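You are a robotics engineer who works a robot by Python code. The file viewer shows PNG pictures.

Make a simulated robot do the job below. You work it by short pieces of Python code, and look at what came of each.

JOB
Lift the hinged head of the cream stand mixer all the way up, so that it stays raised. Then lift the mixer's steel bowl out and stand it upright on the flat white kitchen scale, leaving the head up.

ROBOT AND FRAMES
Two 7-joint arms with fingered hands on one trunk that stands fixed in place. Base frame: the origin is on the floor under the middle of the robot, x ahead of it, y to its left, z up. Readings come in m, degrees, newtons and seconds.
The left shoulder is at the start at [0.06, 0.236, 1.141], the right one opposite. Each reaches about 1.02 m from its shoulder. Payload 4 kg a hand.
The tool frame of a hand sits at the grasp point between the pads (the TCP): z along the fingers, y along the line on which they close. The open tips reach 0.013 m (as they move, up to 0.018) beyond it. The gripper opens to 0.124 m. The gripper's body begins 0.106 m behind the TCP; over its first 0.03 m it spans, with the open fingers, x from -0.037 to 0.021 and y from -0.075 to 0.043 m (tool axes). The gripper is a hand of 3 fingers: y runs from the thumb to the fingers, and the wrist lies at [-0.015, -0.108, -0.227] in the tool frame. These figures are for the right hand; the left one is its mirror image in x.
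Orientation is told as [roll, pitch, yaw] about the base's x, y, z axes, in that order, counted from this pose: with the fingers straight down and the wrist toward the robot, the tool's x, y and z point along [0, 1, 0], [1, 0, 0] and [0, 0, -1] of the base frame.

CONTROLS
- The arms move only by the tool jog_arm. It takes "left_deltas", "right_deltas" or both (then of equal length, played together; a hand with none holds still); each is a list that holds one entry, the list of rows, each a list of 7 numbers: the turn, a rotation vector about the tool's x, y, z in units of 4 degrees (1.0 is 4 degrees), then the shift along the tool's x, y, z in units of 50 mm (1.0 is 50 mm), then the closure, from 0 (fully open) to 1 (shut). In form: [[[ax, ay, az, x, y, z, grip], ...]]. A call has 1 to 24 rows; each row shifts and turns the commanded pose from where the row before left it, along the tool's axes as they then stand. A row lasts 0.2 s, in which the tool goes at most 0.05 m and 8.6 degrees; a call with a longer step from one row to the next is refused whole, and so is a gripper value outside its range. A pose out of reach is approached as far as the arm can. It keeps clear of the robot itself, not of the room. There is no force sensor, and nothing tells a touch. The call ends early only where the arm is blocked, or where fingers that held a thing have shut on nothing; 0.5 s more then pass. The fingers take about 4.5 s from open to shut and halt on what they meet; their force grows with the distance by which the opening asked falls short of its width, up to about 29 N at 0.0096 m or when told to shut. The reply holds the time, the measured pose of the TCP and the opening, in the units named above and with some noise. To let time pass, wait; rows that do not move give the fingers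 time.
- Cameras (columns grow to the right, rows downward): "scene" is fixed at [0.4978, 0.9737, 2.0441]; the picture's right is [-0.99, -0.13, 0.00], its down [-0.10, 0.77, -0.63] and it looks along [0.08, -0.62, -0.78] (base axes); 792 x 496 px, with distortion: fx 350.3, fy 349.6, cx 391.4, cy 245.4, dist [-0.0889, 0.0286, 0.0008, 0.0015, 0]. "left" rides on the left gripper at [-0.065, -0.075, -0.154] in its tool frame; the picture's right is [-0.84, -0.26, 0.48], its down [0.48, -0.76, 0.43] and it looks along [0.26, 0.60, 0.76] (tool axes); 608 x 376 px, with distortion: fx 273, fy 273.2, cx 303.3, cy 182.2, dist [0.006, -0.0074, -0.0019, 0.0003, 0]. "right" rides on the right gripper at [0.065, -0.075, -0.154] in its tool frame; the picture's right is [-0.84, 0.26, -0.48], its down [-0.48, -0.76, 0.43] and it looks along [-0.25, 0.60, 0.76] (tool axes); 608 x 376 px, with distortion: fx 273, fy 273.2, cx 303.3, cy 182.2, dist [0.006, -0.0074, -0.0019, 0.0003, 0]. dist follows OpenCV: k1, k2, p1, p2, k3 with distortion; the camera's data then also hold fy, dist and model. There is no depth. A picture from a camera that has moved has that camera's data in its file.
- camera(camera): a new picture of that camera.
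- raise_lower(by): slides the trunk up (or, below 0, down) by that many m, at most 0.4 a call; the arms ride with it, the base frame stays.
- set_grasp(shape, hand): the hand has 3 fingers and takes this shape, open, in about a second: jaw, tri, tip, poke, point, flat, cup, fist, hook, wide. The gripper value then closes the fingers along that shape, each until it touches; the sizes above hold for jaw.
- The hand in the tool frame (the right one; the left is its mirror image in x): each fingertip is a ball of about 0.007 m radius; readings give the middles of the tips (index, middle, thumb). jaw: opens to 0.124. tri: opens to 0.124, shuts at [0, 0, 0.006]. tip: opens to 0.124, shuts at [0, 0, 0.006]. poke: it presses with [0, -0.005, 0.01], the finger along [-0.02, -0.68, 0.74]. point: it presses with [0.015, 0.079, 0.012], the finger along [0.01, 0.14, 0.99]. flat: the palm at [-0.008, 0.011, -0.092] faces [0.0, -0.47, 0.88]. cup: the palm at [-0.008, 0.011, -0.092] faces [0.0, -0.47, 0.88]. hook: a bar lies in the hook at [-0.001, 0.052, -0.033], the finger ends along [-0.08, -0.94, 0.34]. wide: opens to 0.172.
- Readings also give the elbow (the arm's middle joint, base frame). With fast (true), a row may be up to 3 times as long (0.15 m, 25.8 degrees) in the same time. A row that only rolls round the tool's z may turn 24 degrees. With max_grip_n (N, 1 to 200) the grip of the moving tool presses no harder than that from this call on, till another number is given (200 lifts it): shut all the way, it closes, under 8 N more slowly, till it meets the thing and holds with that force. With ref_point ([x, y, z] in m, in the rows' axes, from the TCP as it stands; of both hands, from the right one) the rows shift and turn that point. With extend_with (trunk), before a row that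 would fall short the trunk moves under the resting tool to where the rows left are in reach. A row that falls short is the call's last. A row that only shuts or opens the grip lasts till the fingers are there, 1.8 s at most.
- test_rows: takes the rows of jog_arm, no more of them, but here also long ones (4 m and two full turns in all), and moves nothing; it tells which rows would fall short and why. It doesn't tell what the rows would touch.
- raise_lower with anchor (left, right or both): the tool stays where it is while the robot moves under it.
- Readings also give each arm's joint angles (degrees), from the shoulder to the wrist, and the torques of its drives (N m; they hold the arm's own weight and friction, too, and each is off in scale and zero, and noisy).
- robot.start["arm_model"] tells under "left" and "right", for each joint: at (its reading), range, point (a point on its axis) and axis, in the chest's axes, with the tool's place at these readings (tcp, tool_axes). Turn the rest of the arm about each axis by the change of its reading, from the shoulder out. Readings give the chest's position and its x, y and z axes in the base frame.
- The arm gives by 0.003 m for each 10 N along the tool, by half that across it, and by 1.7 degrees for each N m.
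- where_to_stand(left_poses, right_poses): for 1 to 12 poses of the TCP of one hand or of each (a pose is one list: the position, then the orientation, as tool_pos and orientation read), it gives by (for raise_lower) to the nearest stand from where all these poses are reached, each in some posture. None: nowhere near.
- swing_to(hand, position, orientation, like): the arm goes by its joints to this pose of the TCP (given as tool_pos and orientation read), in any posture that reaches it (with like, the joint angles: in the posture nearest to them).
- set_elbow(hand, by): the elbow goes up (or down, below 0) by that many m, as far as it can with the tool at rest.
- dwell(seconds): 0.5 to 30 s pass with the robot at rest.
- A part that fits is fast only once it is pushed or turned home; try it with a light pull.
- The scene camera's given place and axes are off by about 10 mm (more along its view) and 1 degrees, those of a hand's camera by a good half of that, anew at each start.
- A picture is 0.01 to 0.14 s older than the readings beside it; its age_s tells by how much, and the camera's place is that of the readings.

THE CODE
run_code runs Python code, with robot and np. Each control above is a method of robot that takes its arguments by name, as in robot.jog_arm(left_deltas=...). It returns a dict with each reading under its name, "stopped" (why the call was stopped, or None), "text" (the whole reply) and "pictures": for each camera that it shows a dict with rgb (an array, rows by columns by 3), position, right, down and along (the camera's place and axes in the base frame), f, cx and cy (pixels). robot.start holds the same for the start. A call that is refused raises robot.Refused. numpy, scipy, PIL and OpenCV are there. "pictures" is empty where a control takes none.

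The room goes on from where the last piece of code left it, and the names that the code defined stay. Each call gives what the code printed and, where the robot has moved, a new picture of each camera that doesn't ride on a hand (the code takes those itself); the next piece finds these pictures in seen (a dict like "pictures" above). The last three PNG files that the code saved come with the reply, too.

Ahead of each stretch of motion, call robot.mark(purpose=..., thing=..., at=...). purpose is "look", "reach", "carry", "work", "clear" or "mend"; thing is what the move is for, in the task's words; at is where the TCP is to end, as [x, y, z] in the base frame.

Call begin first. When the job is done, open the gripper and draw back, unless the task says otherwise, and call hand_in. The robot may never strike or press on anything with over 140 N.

Request:
begin()

```text
The code runs in /workdir/runs/start0.
t: 0.0
left_tool_pos: [0.408, 0.3261, 1.5131]
left_orientation: [0.0, -0.1, 0.0]
left_grip_width: 0.1234
left_shape: jaw
left_fingertips: [[-0.0081, 0.0689, 0.0053], [0.009, 0.069, 0.0055], [-0.0001, -0.0696, 0.0021]]
left_joint angles: [0.0, -13.9, 16.1, 76.2, -22.1, 84.5, 5.6]
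left_joint torques: [-0.71, -4.23, 2.65, -6.61, 0.03, -0.76, 0.06]
left_elbow: [-0.0001, 0.3611, 1.5144]
right_tool_pos: [0.4345, -0.0706, 1.4779]
right_orientation: [0.0, 0.0, 0.1]
right_grip_width: 0.1237
right_shape: jaw
right_fingertips: [[0.0075, 0.0683, 0.0054], [-0.0099, 0.0687, 0.0047], [-0.0001, -0.0686, 0.0018]]
right_joint angles: [-43.8, 3.5, 8.1, 79.4, -40.5, 86.5, 43.7]
right_joint torques: [-3.21, -5.6, 2.81, -8.04, -0.52, -0.55, 0.09]
right_elbow: [0.1027, -0.3262, 1.5256]
trunk travel left (down, up): [-0.504, 0.086]
chest position: [0.0005, 0.0002, 1.1408]
chest axes: [[1.0, 0.0004, -0.0007], [-0.0004, 1.0, -0.0004], [0.0007, 0.0004, 1.0]]
at 0 s; pictures: scene
```

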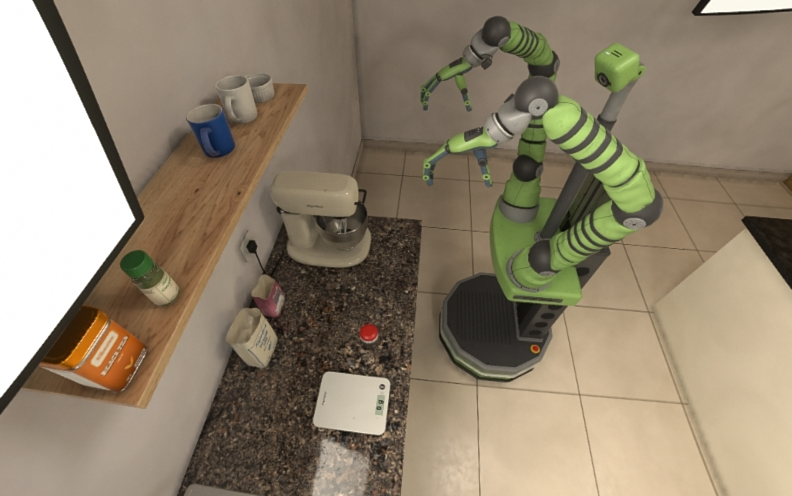

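```python
import cv2, json
from PIL import Image
print({k:v for k,v in robot.start.items() if k not in('pictures','text')})
P={}
for c in ['scene','left','right']:
    r=robot.camera(camera=c)
    p=r['pictures'][c]; P[c]=p
    print(c,{k:v for k,v in p.items() if k!='rgb'})
im=Image.fromarray(P['scene']['rgb'])
im.crop((220,140,440,340)).resize((1100,1000),Image.LANCZOS).save('s.png')
Image.fromarray(P['left']['rgb']).resize((1216,752),Image.LANCZOS).save('l.png')
Image.fromarray(P['right']['rgb']).resize((1216,752),Image.LANCZOS).save('r.png')
```

```text
{'stopped': None, 't': 0.0, 'left_tool_pos': [0.408, 0.3261, 1.5131], 'left_orientation': [0.0, -0.1, 0.0], 'left_grip_width': 0.1234, 'left_shape': 'jaw', 'left_fingertips': [[-0.0081, 0.0689, 0.0053], [0.009, 0.069, 0.0055], [-0.0001, -0.0696, 0.0021]], 'left_joint angles': [0.0, -13.9, 16.1, 76.2, -22.1, 84.5, 5.6], 'left_joint torques': [-0.71, -4.23, 2.65, -6.61, 0.03, -0.76, 0.06], 'left_elbow': [-0.0001, 0.3611, 1.5144], 'right_tool_pos': [0.4345, -0.0706, 1.4779], 'right_orientation': [0.0, 0.0, 0.1], 'right_grip_width': 0.1237, 'right_shape': 'jaw', 'right_fingertips': [[0.0075, 0.0683, 0.0054], [-0.0099, 0.0687, 0.0047], [-0.0001, -0.0686, 0.0018]], 'right_joint angles': [-43.8, 3.5, 8.1, 79.4, -40.5, 86.5, 43.7], 'right_joint torques': [-3.21, -5.6, 2.81, -8.04, -0.52, -0.55, 0.09], 'right_elbow': [0.1027, -0.3262, 1.5256], 'trunk travel left (down, up)': [-0.504, 0.086], 'chest position': [0.0005, 0.0002, 1.1408], 'chest axes': [[1.0, 0.0004, -0.0007], [-0.0004, 1.0, -0.0004], [0.0007, 0.0004, 1.0]], 'arm_model': {'left': {'at': [0.0, -13.87, 16.05, 76.22, -22.14, 84.49, 5.56], 'range': [[-129.0, 129.0], [-84.0, 118.0], [-147.0, 147.0], [2.0, 147.0], [-164.0, 164.0], [-115.0, 115.0], [-172.0, 172.0]], 'point':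 [[0.0593, 0.1762, -0.1613], [0.0592, 0.2351, 0.0004], [0.0305, 0.2748, 0.1092], [0.0003, 0.3602, 0.3752], [0.0833, 0.3631, 0.4689], [0.2976, 0.3388, 0.6003], [0.3398, 0.3388, 0.5444]], 'axis': [[-0.0006, 0.3425, 0.9395], [0.0002, 0.9395, -0.3425], [0.2404, -0.3325, -0.912], [0.2686, 0.9256, -0.2667], [-0.8487, 0.0964, -0.5201], [0.0771, 0.9953, 0.0588], [-0.6024, -0.0005, 0.7982]], 'slides': [False, False, False, False, False, False, False], 'tcp': [0.4054, 0.3238, 0.3736], 'tool_axes': [[-0.0003, 1.0, 0.0004], [1.0, 0.0003, 0.0007], [0.0007, 0.0004, -1.0]]}, 'right': {'at': [-43.79, 3.49, 8.14, 79.37, -40.55, 86.46, 43.72], 'range': [[-129.0, 129.0], [-84.0, 118.0], [-147.0, 147.0], [2.0, 147.0], [-164.0, 164.0], [-115.0, 115.0], [-172.0, 172.0]], 'point': [[0.0593, -0.177, -0.1614], [0.0592, -0.2361, 0.0002], [0.0644, -0.2722, 0.1138], [0.1006, -0.3268, 0.3871], [0.1706, -0.262, 0.4681], [0.3253, -0.0877, 0.5655], [0.3675, -0.0877, 0.5097]], 'axis': [[0.0006, 0.3433, -0.9392], [-0.6922, 0.678, 0.2473], [0.0432, -0.3031, 0.952], [-0.7872, 0.5764, 0.2193], [0.6126, 0.6899, 0.3856], [-0.552, 0.7227, -0.416], [0.6024, 0.0007, -0.7982]], 'slides': [False, False, False, False, False, False, False], 'tcp': [0.4331, -0.0724, 0.3389], 'tool_axes': [[-0.0004, 1.0, 0.0005], [1.0, 0.0004, 0.0007], [0.0007, 0.0005, -1.0]]}}}
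scene {'position': array([0.4978, 0.9737, 2.0441]), 'right': array([-0.9919, -0.1271,  0.    ]), 'down': array([-0.099 ,  0.7727, -0.627 ]), 'along': array([ 0.0797, -0.6219, -0.7791]), 'f': 350.3, 'cx': 391.4, 'cy': 245.4, 'fy': 349.6, 'dist': array([-0.0889,  0.0286,  0.0008,  0.0015,  0.    ]), 'model': 'radial', 'age_s': 0.048}
left {'position': array([0.3327, 0.2614, 1.6676]), 'right': array([-0.2551, -0.8378, -0.4828]), 'down': array([-0.7602,  0.4823, -0.4353]), 'along': array([ 0.5976,  0.2559, -0.7598]), 'f': 273.0, 'cx': 303.3, 'cy': 182.2, 'fy': 273.2, 'dist': array([ 0.006 , -0.0074, -0.0019,  0.0003,  0.    ]), 'model': 'radial', 'age_s': 0.023}
right {'position': array([ 0.3601, -0.0049,  1.6331]), 'right': array([ 0.2584, -0.8375,  0.4815]), 'down': array([-0.7596, -0.4841, -0.4344]), 'along': array([ 0.5969, -0.2535, -0.7613]), 'f': 273.0, 'cx': 303.3, 'cy': 182.2, 'fy': 273.2, 'dist': array([ 0.006 , -0.0074, -0.0019,  0.0003,  0.    ]), 'model': 'radial', 'age_s': 0.02}
at 0 s; pictures: s.png, l.png, r.png
```

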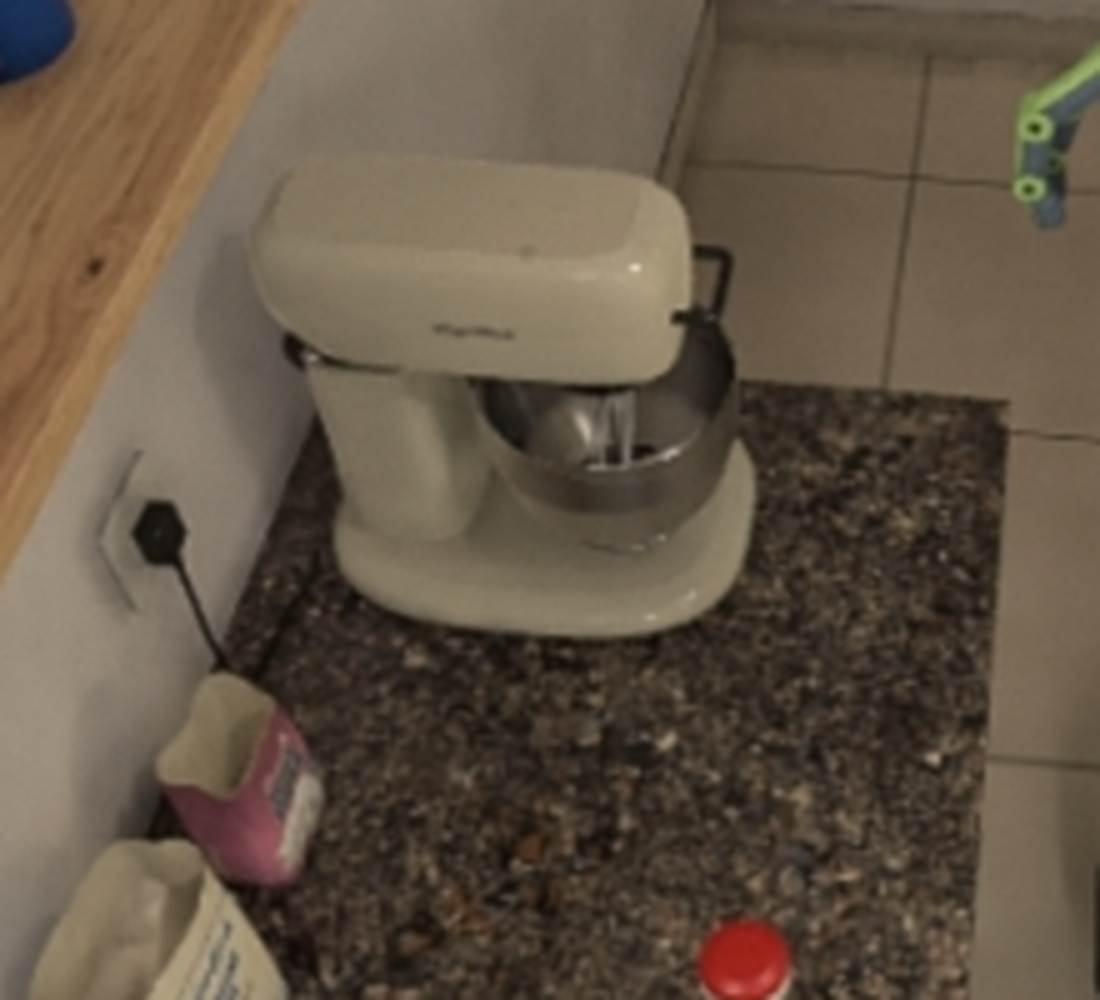

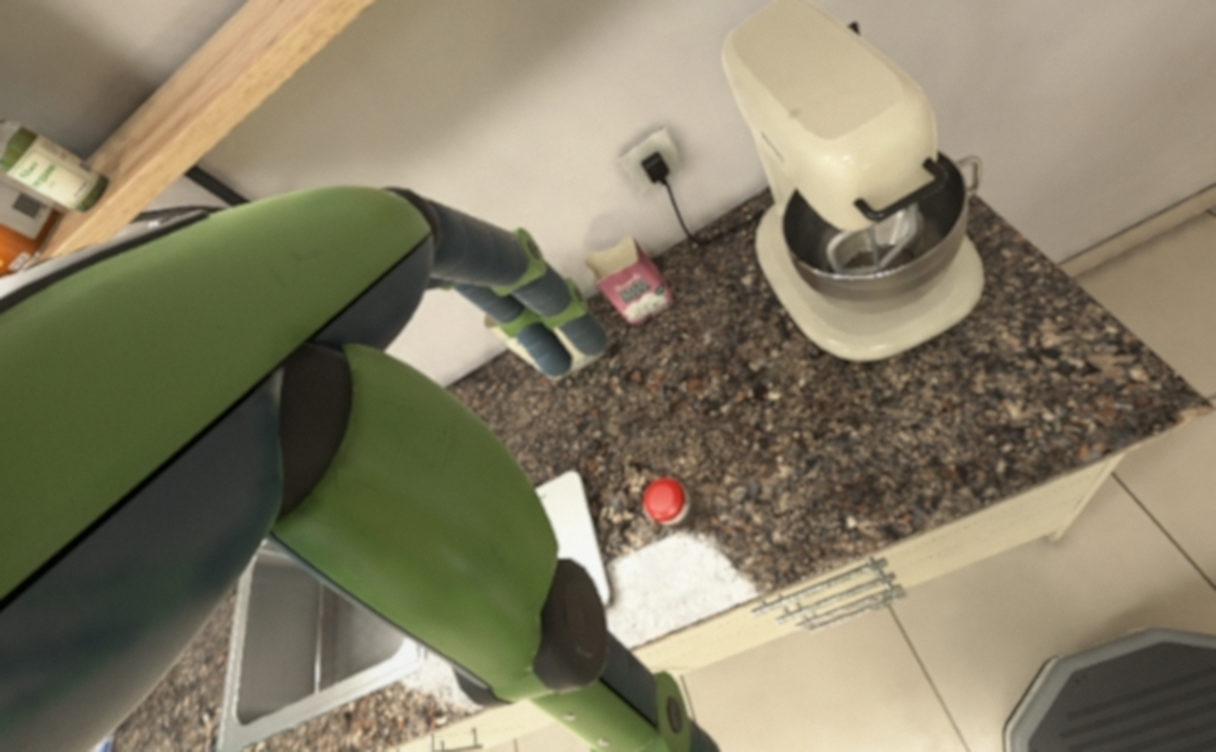

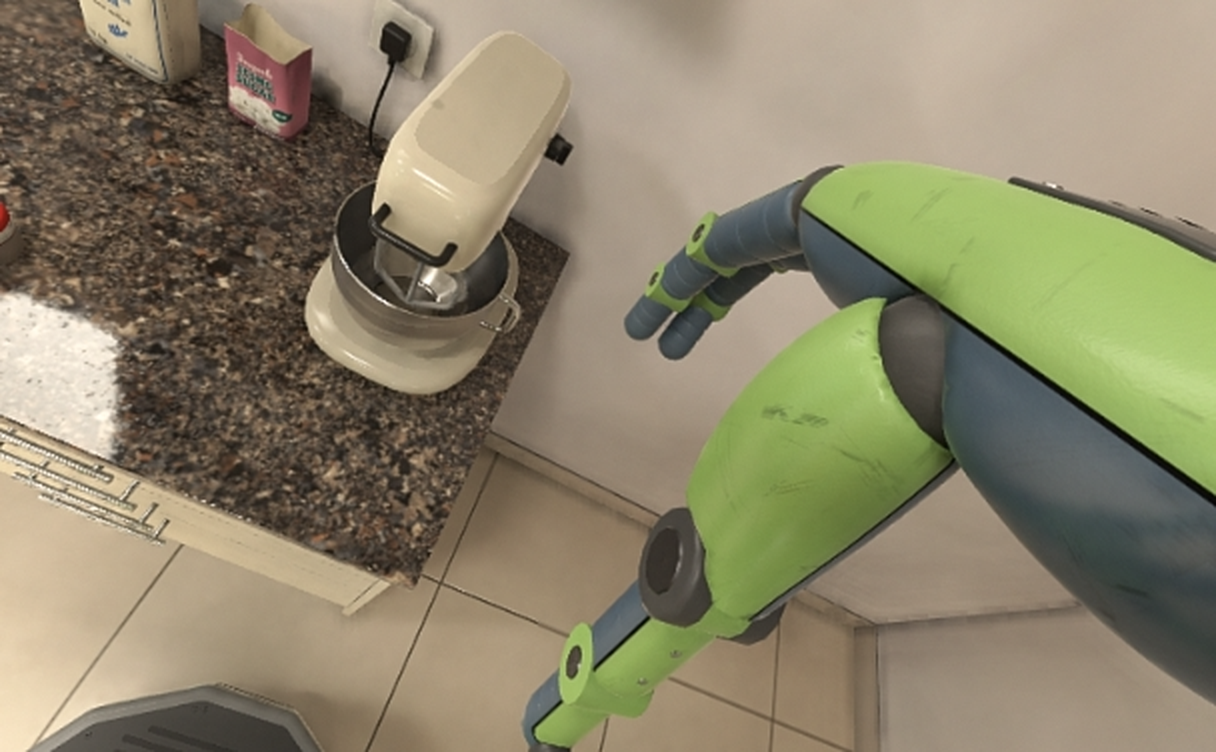

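```python
def K(p): return np.array([[p['f'],0,p['cx']],[0,p.get('fy',p['f']),p['cy']],[0,0,1]])
def Rm(p):
    R=np.array([p['right'],p['down'],p['along']],float)
    U,S,Vt=np.linalg.svd(R); return U@Vt
def ray(p,uv):
    n=cv2.undistortPoints(np.array([[uv]],float),K(p),np.array(p['dist'],float))[0,0]
    d=Rm(p).T@np.array([n[0],n[1],1]); return np.array(p['position'],float),d/np.linalg.norm(d)
def proj(p,X):
    X=np.atleast_2d(np.array(X,float)); Xc=(Rm(p)@(X-p['position']).T).T
    return cv2.projectPoints(Xc,np.zeros(3),np.zeros(3),K(p),np.array(p['dist'],float))[0][:,0]
def tri(obs):
    A=np.zeros((3,3));b=np.zeros(3)
    for p,uv in obs:
        o,d=ray(p,uv);M=np.eye(3)-np.outer(d,d);A+=M;b+=M@o
    X=np.linalg.solve(A,b)
    return X.round(4),[np.round(proj(p,X)[0]-uv,1).tolist() for p,uv in obs]
def onz(p,uv,z):
    o,d=ray(p,uv);return (o+d*(z-o[2])/d[2]).round(4)
from PIL import ImageDraw
def crop(p,box,name,s=None,pts=None,grid=10,gain=1):
    x0,y0,x1,y1=box
    if s is None: s=max(1,int(min(1200/(x1-x0),1000/(y1-y0))))
    a=p['rgb'] if isinstance(p,dict) else p
    a=np.clip(a.astype(float)*gain,0,255).astype(np.uint8)
    im=Image.fromarray(a).crop(box).resize(((x1-x0)*s,(y1-y0)*s),Image.BICUBIC)
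    d=ImageDraw.Draw(im)
    for x in range((x0//grid+1)*grid,x1,grid):
        X=(x-x0+.5)*s; d.line([X,0,X,8],fill='yellow'); d.text((X+2,8),str(x),fill='yellow')
        for y in range((y0//grid+1)*grid,y1,grid):
            Y=(y-y0+.5)*s; d.ellipse([X-1,Y-1,X+1,Y+1],fill='cyan')
    for y in range((y0//grid+1)*grid,y1,grid):
        Y=(y-y0+.5)*s; d.line([0,Y,8,Y],fill='yellow'); d.text((10,Y-5),str(y),fill='yellow')
    if pts is not None:
        for u,v in pts:
            X=(u-x0+.5)*s;Y=(v-y0+.5)*s; d.ellipse([X-2,Y-2,X+2,Y+2],fill='red')
    im.save(name)
def avgpic(c,n=6):
    ps=[robot.camera(camera=c)['pictures'][c] for i in range(n)]
    p=dict(ps[0]); p['rgb']=np.mean([q['rgb'] for q in ps],0).round().astype(np.uint8)
    for k in ['position','right','down','along']: p[k]=np.mean([q[k] for q in ps],0)
    return p
P={c:avgpic(c) for c in ['scene','left','right']}
crop(P['scene'],(260,160,390,280),'s.png',gain=1.3)
crop(P['left'],(350,0,510,190),'l.png')
crop(P['right'],(140,10,300,205),'r.png')
```

```text
at 0 s; pictures: s.png, l.png, r.png
```

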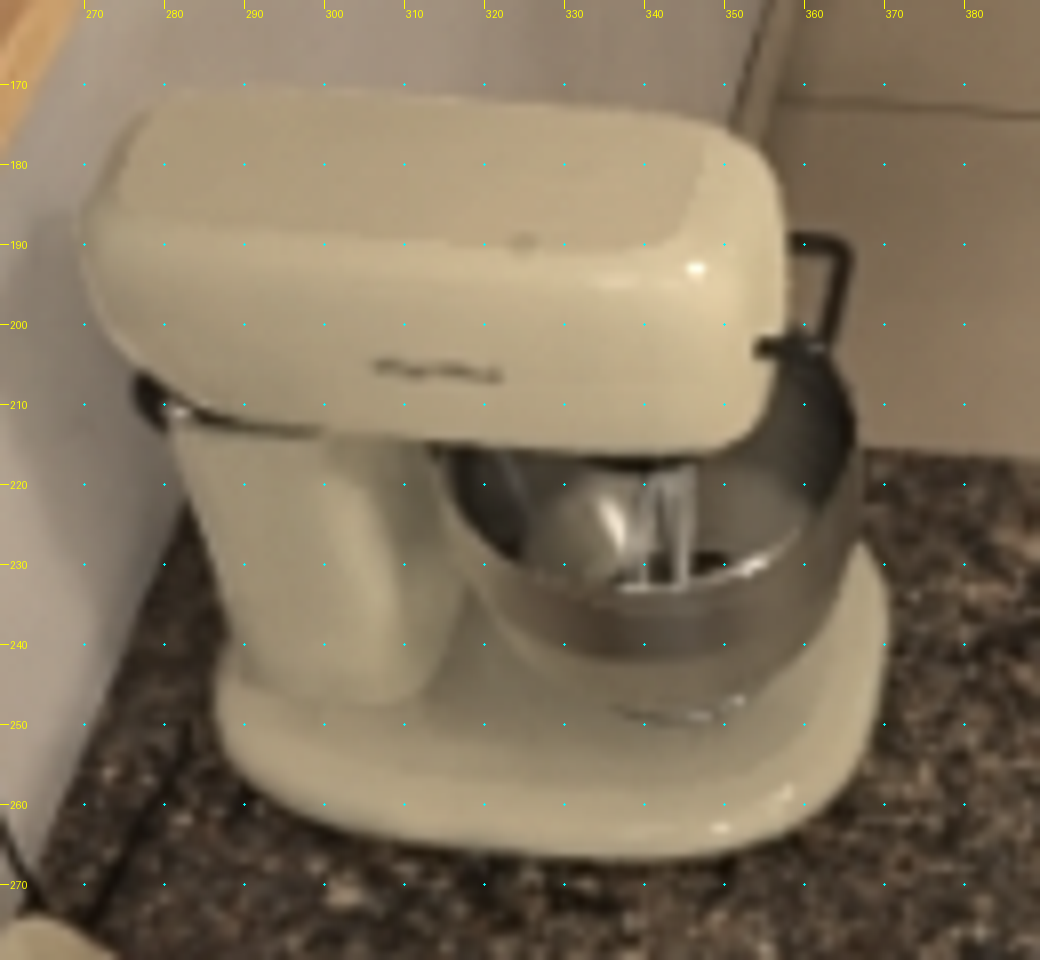

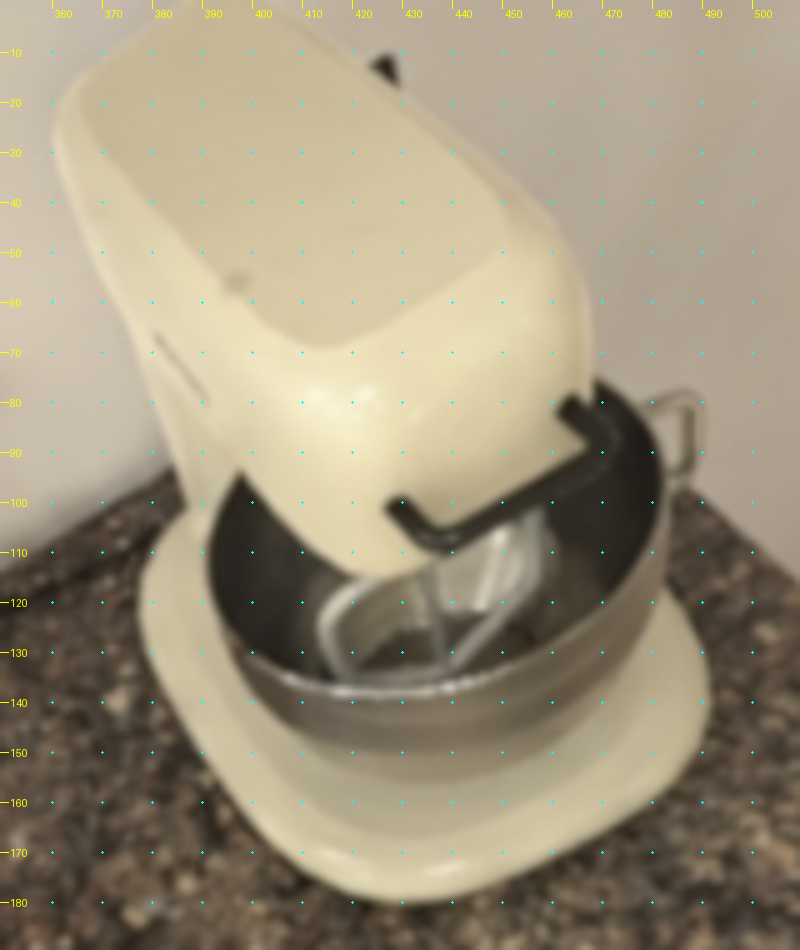

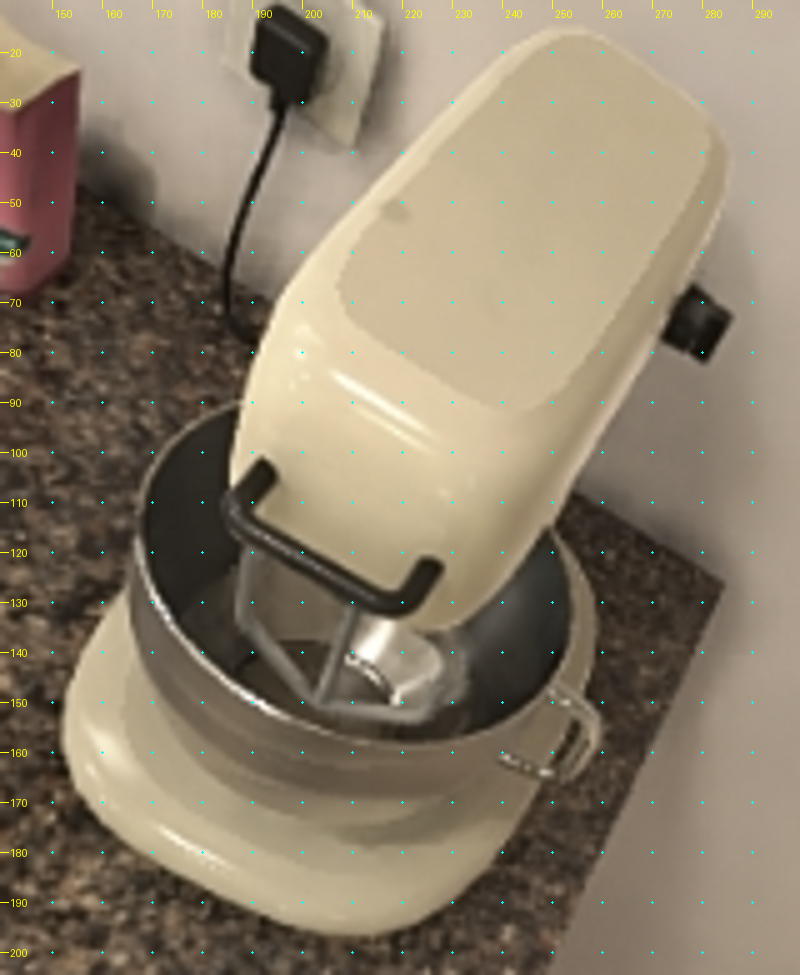

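```python
S,L,R=P['scene'],P['left'],P['right']
feats={
'hL_root':[(S,(354.5,203)),(L,(428.5,100.5)),(R,(192.5,103))],
'hR_root':[(L,(463,80.5)),(R,(225.5,122.5))],
'hL_corner':[(S,(362.3,203.3)),(L,(436.5,108.5)),(R,(185.5,112))],
'hR_corner':[(S,(365.3,190.2)),(L,(472.5,88)),(R,(219,131.5))],
'stain':[(S,(325,190)),(L,(396.7,56)),(R,(218.7,51.5))],
'ctr_corner':[(S,(421.5,220.5)),(L,(606,201.5)),(R,(207.5,293))],
'plug':[(S,(251.5,246)),(L,(328,83.5)),(R,(197,20))],
}
for k,v in feats.items(): print(k,tri(v), tri(v[-2:]))
crop(S,(290,300,430,450),'s.png',gain=1.2)
crop(L,(250,200,400,350),'l.png')
crop(S,(0,0,420,496),'r.png',grid=50)
```

```text
hL_root (array([0.7373, 0.1127, 1.1864]), [[0.3, -0.7], [-3.2, -0.1], [0.4, 2.7]]) (array([0.7254, 0.112 , 1.2009]), [[-0.8, -1.7], [-1.0, 1.7]])
hR_root (array([0.7229, 0.0433, 1.2036]), [[-0.9, -1.9], [-1.1, 1.8]]) (array([0.7229, 0.0433, 1.2036]), [[-0.9, -1.9], [-1.1, 1.8]])
hL_corner (array([0.7092, 0.1116, 1.1866]), [[0.5, -0.6], [-3.5, -0.4], [0.6, 2.7]]) (array([0.6977, 0.1111, 1.2011]), [[-0.9, -1.8], [-1.1, 1.8]])
hR_corner (array([0.71  , 0.0413, 1.1856]), [[0.7, -0.8], [-5.1, 0.2], [1.1, 2.9]]) (array([0.6931, 0.0435, 1.2067]), [[-1.0, -1.9], [-1.1, 1.8]])
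stain (array([0.8342, 0.1209, 1.2475]), [[-0.1, -1.5], [-2.9, 0.9], [-0.1, 3.0]]) (array([0.82  , 0.1193, 1.2613]), [[-0.6, -1.4], [-0.8, 1.4]])
ctr_corner (array([ 0.4932, -0.1143,  0.8819]), [[1.5, 0.3], [-4.7, -2.2], [1.1, 0.9]]) (array([ 0.4861, -0.1082,  0.9014]), [[-1.8, -1.7], [-0.8, 1.9]])
plug (array([1.0917, 0.2719, 1.0907]), [[-0.6, -1.5], [-1.4, 0.5], [-0.4, 2.3]]) (array([1.0758, 0.2669, 1.1054]), [[-0.5, -1.0], [-0.6, 1.1]])
at 0 s; pictures: s.png, l.png, r.png
```

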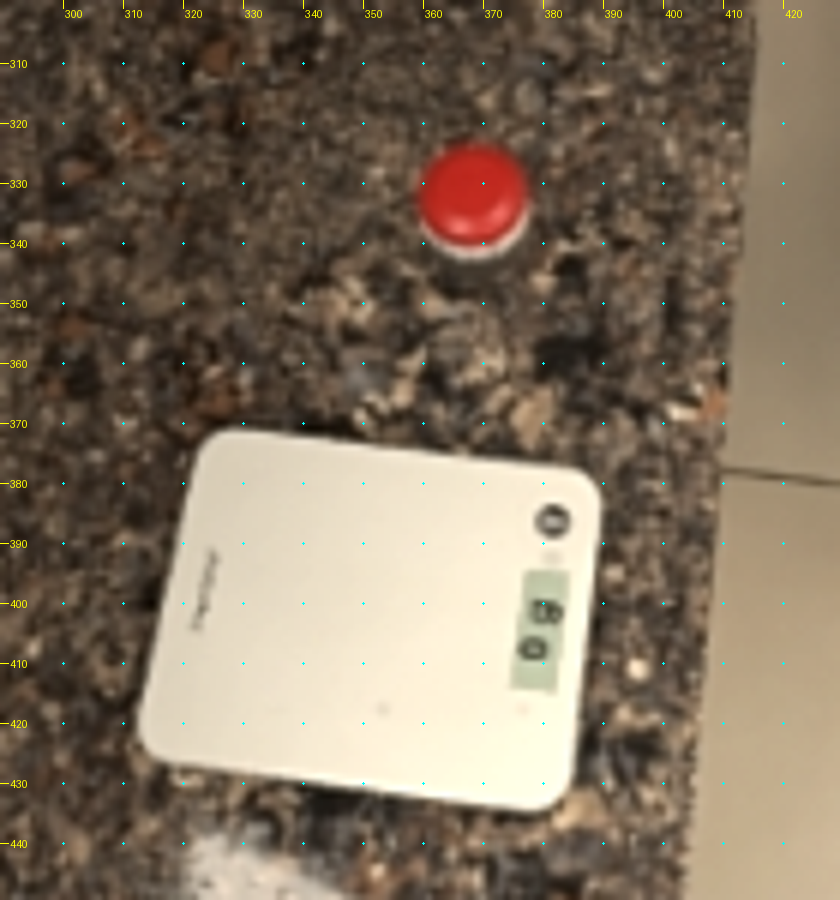

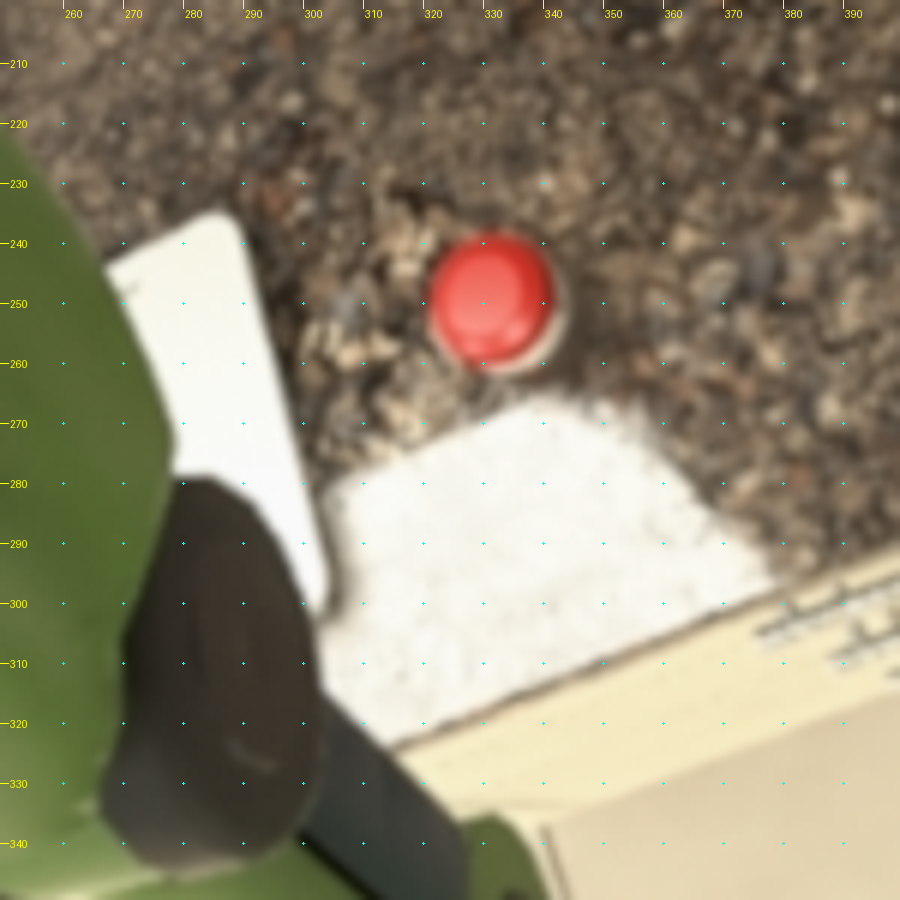

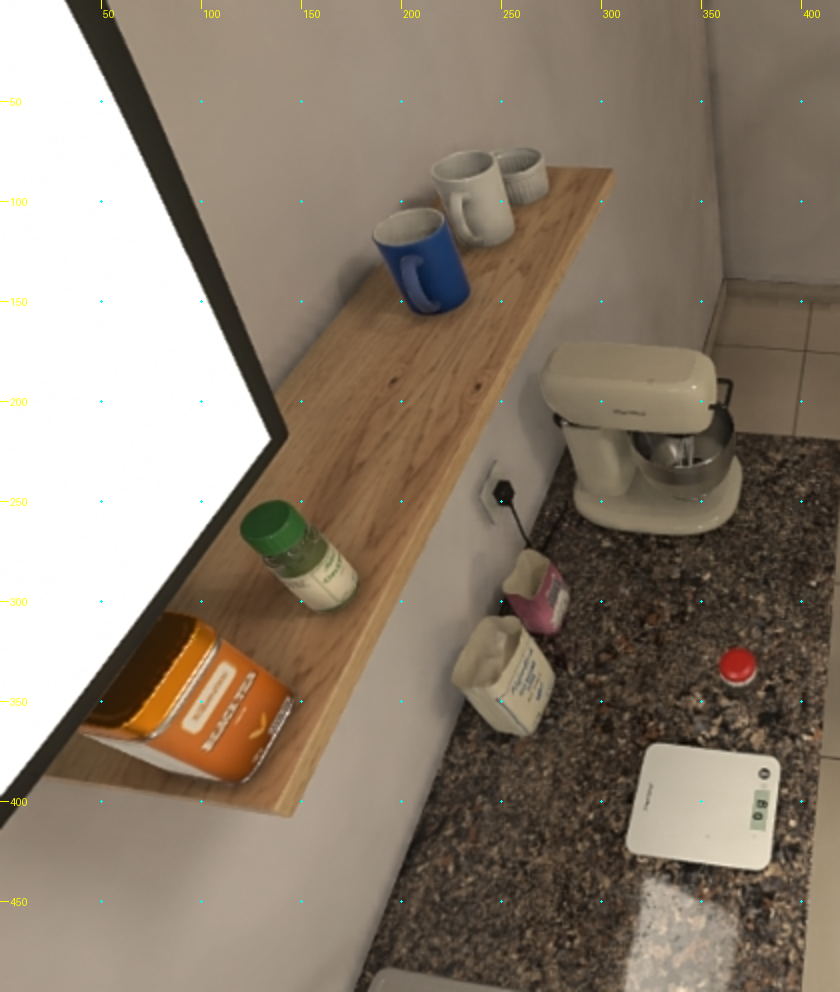

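```python
crop(S,(410,75,510,195),'s.png',gain=1.2)
crop(L,(240,130,320,200),'l.png')
crop(R,(300,120,380,190),'r.png')
from scipy.spatial.transform import Rotation as Rot
R0=np.array([[0,1,0],[1,0,0],[0,0,-1.]]).T
def ori2R(o): return Rot.from_euler('xyz',o,degrees=True).as_matrix()@R0
def R2ori(R): return Rot.from_matrix(R@R0.T).as_euler('xyz',degrees=True)
st=robot.start
for h in ['left','right']:
    T=np.array(st[h+'_tool_pos'])+ (ori2R(st[h+'_orientation'])@np.array(st[h+'_fingertips']).T).T
    print(h,T,proj(S,T),proj(P[h],T))
print(robot.camera(camera='left').keys())
```

```text
left [[0.47690915 0.318      1.50792026]
 [0.47700949 0.3351     1.50772044]
 [0.33840377 0.326      1.51087853]] [[435.45930264 174.29538569]
 [435.07142014 179.04479872]
 [494.98075916 180.81338771]] [[294.55193795 166.4344722 ]
 [277.55451418 176.71161333]
 [342.73024184 368.47380361]]
right [[ 0.50278681 -0.06298081  1.4725    ]
 [ 0.50321717 -0.08038008  1.4732    ]
 [ 0.36590028 -0.07081973  1.4761    ]] [[431.6128527  105.53007915]
 [431.77596919 102.57308957]
 [475.32385151 106.50115559]] [[313.36285547 169.2751332 ]
 [331.30355589 178.91744706]
 [266.48409269 368.83851259]]
dict_keys(['stopped', 'text', 'taken', 'pictures'])
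at 0 s; pictures: s.png, l.png, r.png
```

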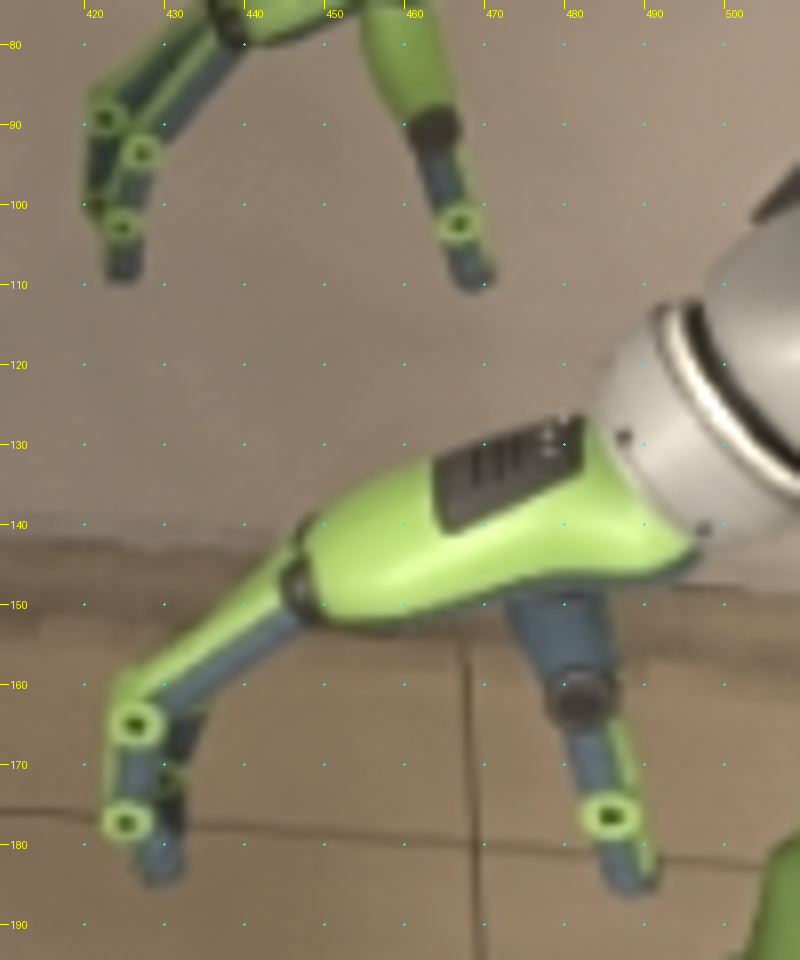

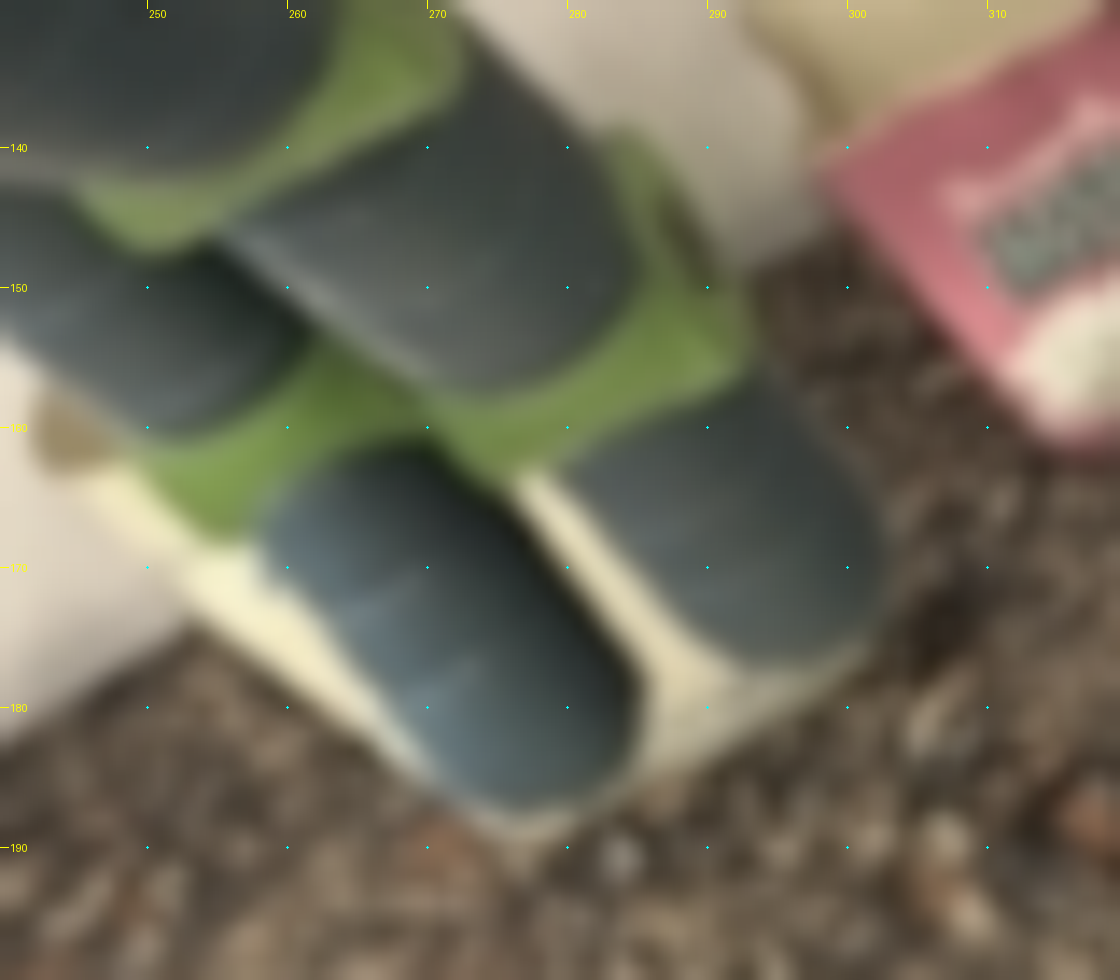

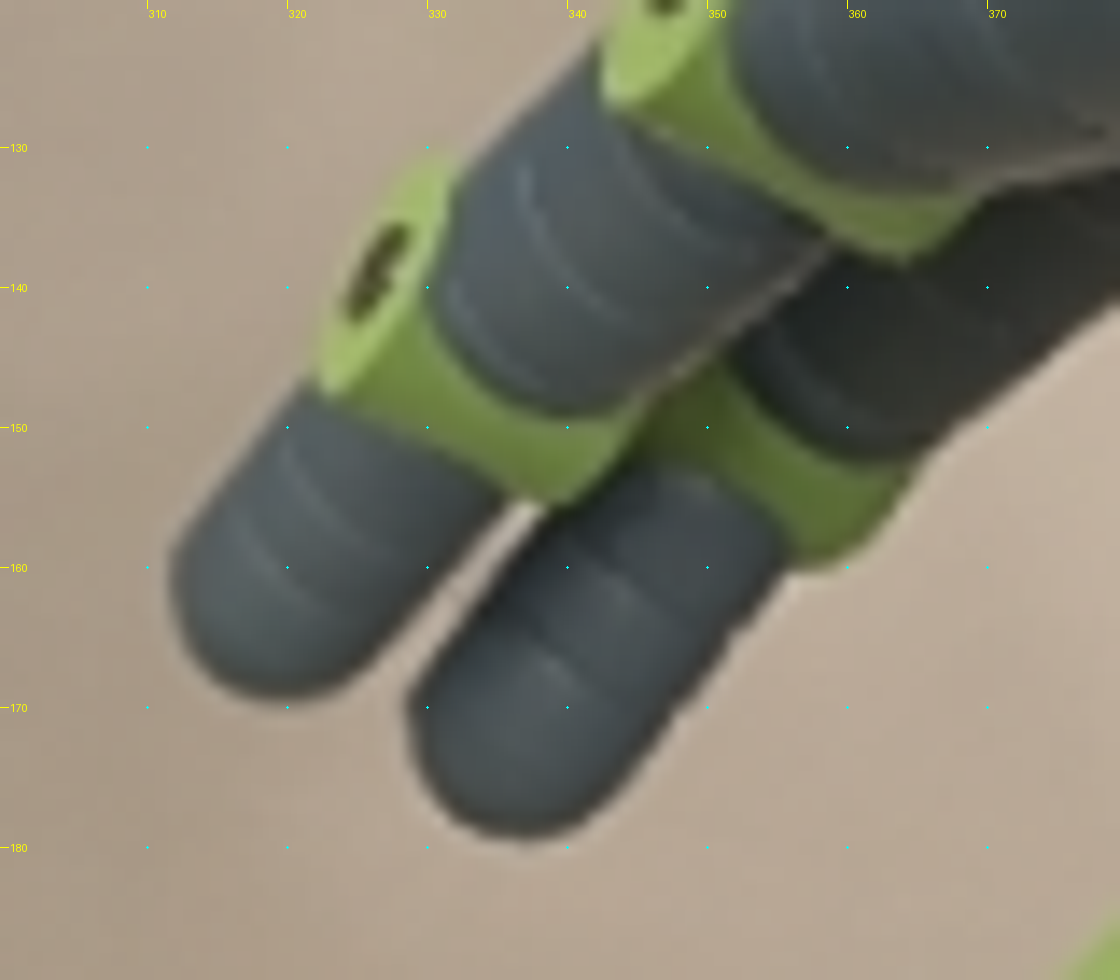

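```python
def ortho(p,z,x0=0.45,x1=1.15,y0=-0.2,y1=0.9,res=0.002):
    xs=np.arange(x1,x0,-res); ys=np.arange(y1,y0,-res)
    X,Y=np.meshgrid(xs,ys,indexing='ij')
    W=np.stack([X,Y,np.full_like(X,z)],-1)
    uv=proj(p,W.reshape(-1,3)).reshape(X.shape+(2,)).astype(np.float32)
    im=cv2.remap(p['rgb'],uv[...,0],uv[...,1],cv2.INTER_CUBIC)
    Xc=(W-p['position'])@Rm(p).T
    im[(Xc[...,2]<0.02)|(np.hypot(Xc[...,0],Xc[...,1])>1.6*Xc[...,2])]=0
    return im,W
oS,W=ortho(S,0.9);oL,_=ortho(L,0.9);oR,_=ortho(R,0.9)
Image.fromarray(np.vstack([oS,oL,oR])).save('s.png')
def match(pa,pb,z,half=14,sr=18,thr=0.7,step=24,blur=1.2,**kw):
    a,W=ortho(pa,z,**kw);b,_=ortho(pb,z,**kw)
    res=abs(W[1,0,0]-W[0,0,0])
    def f(a):
        g=a.astype(np.float32).mean(2); return cv2.GaussianBlur(g,(0,0),blur)-cv2.GaussianBlur(g,(0,0),6),g
    (A,ga),(B,gb)=f(a),f(b);out=[]
    m=half+sr
    for i in range(m,A.shape[0]-m,step):
        for j in range(m,A.shape[1]-m,step):
            t=A[i-half:i+half+1,j-half:j+half+1]; g=ga[i-half:i+half+1,j-half:j+half+1]
            if g.min()<3 or cv2.GaussianBlur(g,(0,0),3).max()>135 or t.std()<3: continue
            r=cv2.matchTemplate(B[i-m:i+m+1,j-m:j+m+1],t,cv2.TM_CCOEFF_NORMED)
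            _,mx,_,(u,v)=cv2.minMaxLoc(r)
            if mx<thr or min(u,v)==0 or max(u,v)==2*sr: continue
            du=.5*(r[v,u-1]-r[v,u+1])/(r[v,u-1]-2*mx+r[v,u+1]);dv=.5*(r[v-1,u]-r[v+1,u])/(r[v-1,u]-2*mx+r[v+1,u])
            Xa=W[i,j];Xb=Xa-np.array([(v+dv-sr)*res,(u+du-sr)*res,0])
            out.append((proj(pa,Xa)[0],proj(pb,Xb)[0],Xa,Xb-Xa,mx))
    return out
M={}
for a,b in [('scene','left'),('scene','right'),('left','right')]:
    M[a,b]=match(P[a],P[b],0.9)
    print(a,b,len(M[a,b]))
    for m in M[a,b][::4]: print(m[2].round(3),m[3].round(4),round(m[4],2))
crop(L,(300,326,400,376),'l.png')
crop(R,(230,326,330,376),'r.png')
```

```text
scene left 124
[1.086 0.836 0.9  ] [0.0118 0.005  0.    ] 0.94
[1.038 0.788 0.9  ] [0.011  0.0044 0.    ] 0.92
[0.99  0.788 0.9  ] [0.0096 0.0051 0.    ] 0.84
[0.99 0.26 0.9 ] [-0.0021 -0.0065  0.    ] 0.92
[0.942 0.644 0.9  ] [0.0027 0.0033 0.    ] 0.78
[0.942 0.452 0.9  ] [ 0.0011 -0.0021  0.    ] 0.88
[0.942 0.26  0.9  ] [-0.003  -0.0059  0.    ] 0.96
[0.894 0.692 0.9  ] [0.0047 0.0044 0.    ] 0.92
[0.894 0.5   0.9  ] [0.0009 0.     0.    ] 0.95
[0.894 0.308 0.9  ] [-0.0035 -0.0039  0.    ] 0.94
[0.846 0.644 0.9  ] [0.0024 0.0043 0.    ] 0.94
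[0.846 0.452 0.9  ] [-0.0018 -0.0002  0.    ] 0.95
[0.846 0.26  0.9  ] [-0.0056 -0.0044  0.    ] 0.96
[0.798 0.596 0.9  ] [0.0001 0.0039 0.    ] 0.92
[0.798 0.404 0.9  ] [-0.0043 -0.0005  0.    ] 0.96
[0.798 0.212 0.9  ] [-0.0097  0.0006  0.    ] 0.88
[0.75  0.452 0.9  ] [-0.0043  0.0013  0.    ] 0.93
[0.75 0.26 0.9 ] [-0.0086 -0.0023  0.    ] 0.97
[0.75 0.02 0.9 ] [-0.0179  0.0173  0.    ] 0.78
[0.702 0.404 0.9  ] [-0.0063  0.0008  0.    ] 0.94
[0.702 0.212 0.9  ] [-0.0106 -0.0024  0.    ] 0.94
[0.702 0.02  0.9  ] [-0.0081 -0.0031  0.    ] 0.93
[0.654 0.356 0.9  ] [-0.0091  0.001   0.    ] 0.95
[0.654 0.164 0.9  ] [-0.0124 -0.0028  0.    ] 0.93
[ 0.654 -0.028  0.9  ] [-0.017  -0.0057  0.    ] 0.95
[0.606 0.356 0.9  ] [-0.0105  0.0019  0.    ] 0.98
[0.606 0.164 0.9  ] [-0.0139 -0.0018  0.    ] 0.96
[ 0.606 -0.028  0.9  ] [-0.0177 -0.0052  0.    ] 0.94
[0.558 0.404 0.9  ] [-0.0104  0.0026  0.    ] 0.87
[0.558 0.212 0.9  ] [-0.0139 -0.0001  0.    ] 0.97
[0.558 0.02  0.9  ] [-0.0178 -0.003   0.    ] 0.92
scene right 99
[1.086 0.788 0.9  ] [-0.028  0.002  0.   ] 1.0
[0.99  0.788 0.9  ] [0.     0.0218 0.    ] 1.0
[0.942 0.788 0.9  ] [0.0038 0.0204 0.    ] 1.0
[0.942 0.5   0.9  ] [ 0.0081 -0.0019  0.    ] 0.75
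[0.942 0.308 0.9  ] [ 0.0064 -0.0047  0.    ] 0.92
[0.894 0.596 0.9  ] [ 0.0081 -0.0012  0.    ] 0.95
[0.894 0.404 0.9  ] [ 0.0061 -0.0024  0.    ] 0.95
[ 0.894 -0.076  0.9  ] [-0.0024 -0.0311  0.    ] 0.83
[0.846 0.548 0.9  ] [ 0.0066 -0.0009  0.    ] 0.96
[0.846 0.356 0.9  ] [ 0.0044 -0.0024  0.    ] 0.94
[0.798 0.692 0.9  ] [-0.0119  0.0318  0.    ] 1.0
[0.798 0.404 0.9  ] [ 0.004  -0.0016  0.    ] 0.96
[0.798 0.212 0.9  ] [-0.0013  0.0082  0.    ] 0.74
[0.75  0.404 0.9  ] [ 0.003  -0.0012  0.    ] 0.91
[0.75  0.212 0.9  ] [-0.0016  0.0038  0.    ] 0.73
[0.702 0.452 0.9  ] [ 0.0026 -0.0003  0.    ] 0.95
[0.702 0.26  0.9  ] [ 0.0005 -0.0017  0.    ] 0.94
[0.702 0.068 0.9  ] [ 0.0022 -0.0034  0.    ] 0.95
[0.654 0.308 0.9  ] [-0.0007 -0.0009  0.    ] 0.9
[0.654 0.116 0.9  ] [-0.0029 -0.0028  0.    ] 0.91
[ 0.654 -0.076  0.9  ] [-0.0059 -0.0069  0.    ] 0.71
[0.606 0.164 0.9  ] [-0.0033 -0.0017  0.    ] 0.93
[ 0.606 -0.028  0.9  ] [-0.0056 -0.0042  0.    ] 0.93
[0.558 0.212 0.9  ] [-0.0033 -0.0007  0.    ] 0.88
[0.558 0.02  0.9  ] [-0.0062 -0.0024  0.    ] 0.91
left right 75
[1.038 0.788 0.9  ] [ 0.0241 -0.004   0.    ] 0.88
[0.99  0.308 0.9  ] [0.0083 0.0011 0.    ] 0.9
[0.942 0.5   0.9  ] [ 0.0062 -0.0016  0.    ] 0.87
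[0.942 0.308 0.9  ] [0.008  0.0008 0.    ] 0.92
[0.894 0.548 0.9  ] [ 0.0062 -0.0025  0.    ] 0.92
[0.894 0.356 0.9  ] [ 0.0079 -0.0002  0.    ] 0.91
[0.846 0.596 0.9  ] [ 0.0061 -0.0039  0.    ] 0.9
[0.846 0.404 0.9  ] [ 0.0076 -0.0007  0.    ] 0.92
[0.798 0.548 0.9  ] [ 0.0072 -0.0028  0.    ] 0.88
[0.798 0.356 0.9  ] [ 0.0082 -0.0004  0.    ] 0.96
[0.75  0.452 0.9  ] [ 0.0077 -0.0018  0.    ] 0.93
[0.702 0.5   0.9  ] [ 0.0085 -0.0035  0.    ] 0.7
[0.702 0.212 0.9  ] [0.0099 0.0006 0.    ] 0.97
[0.654 0.308 0.9  ] [ 0.0095 -0.0009  0.    ] 0.95
[0.654 0.116 0.9  ] [0.0109 0.0008 0.    ] 0.96
[ 0.654 -0.076  0.9  ] [0.0118 0.0013 0.    ] 0.93
[0.606 0.164 0.9  ] [0.0104 0.0001 0.    ] 0.97
[ 0.606 -0.028  0.9  ] [0.0118 0.0011 0.    ] 0.97
[0.558 0.116 0.9  ] [0.0111 0.0002 0.    ] 0.96
at 0 s; pictures: s.png, l.png, r.png
```

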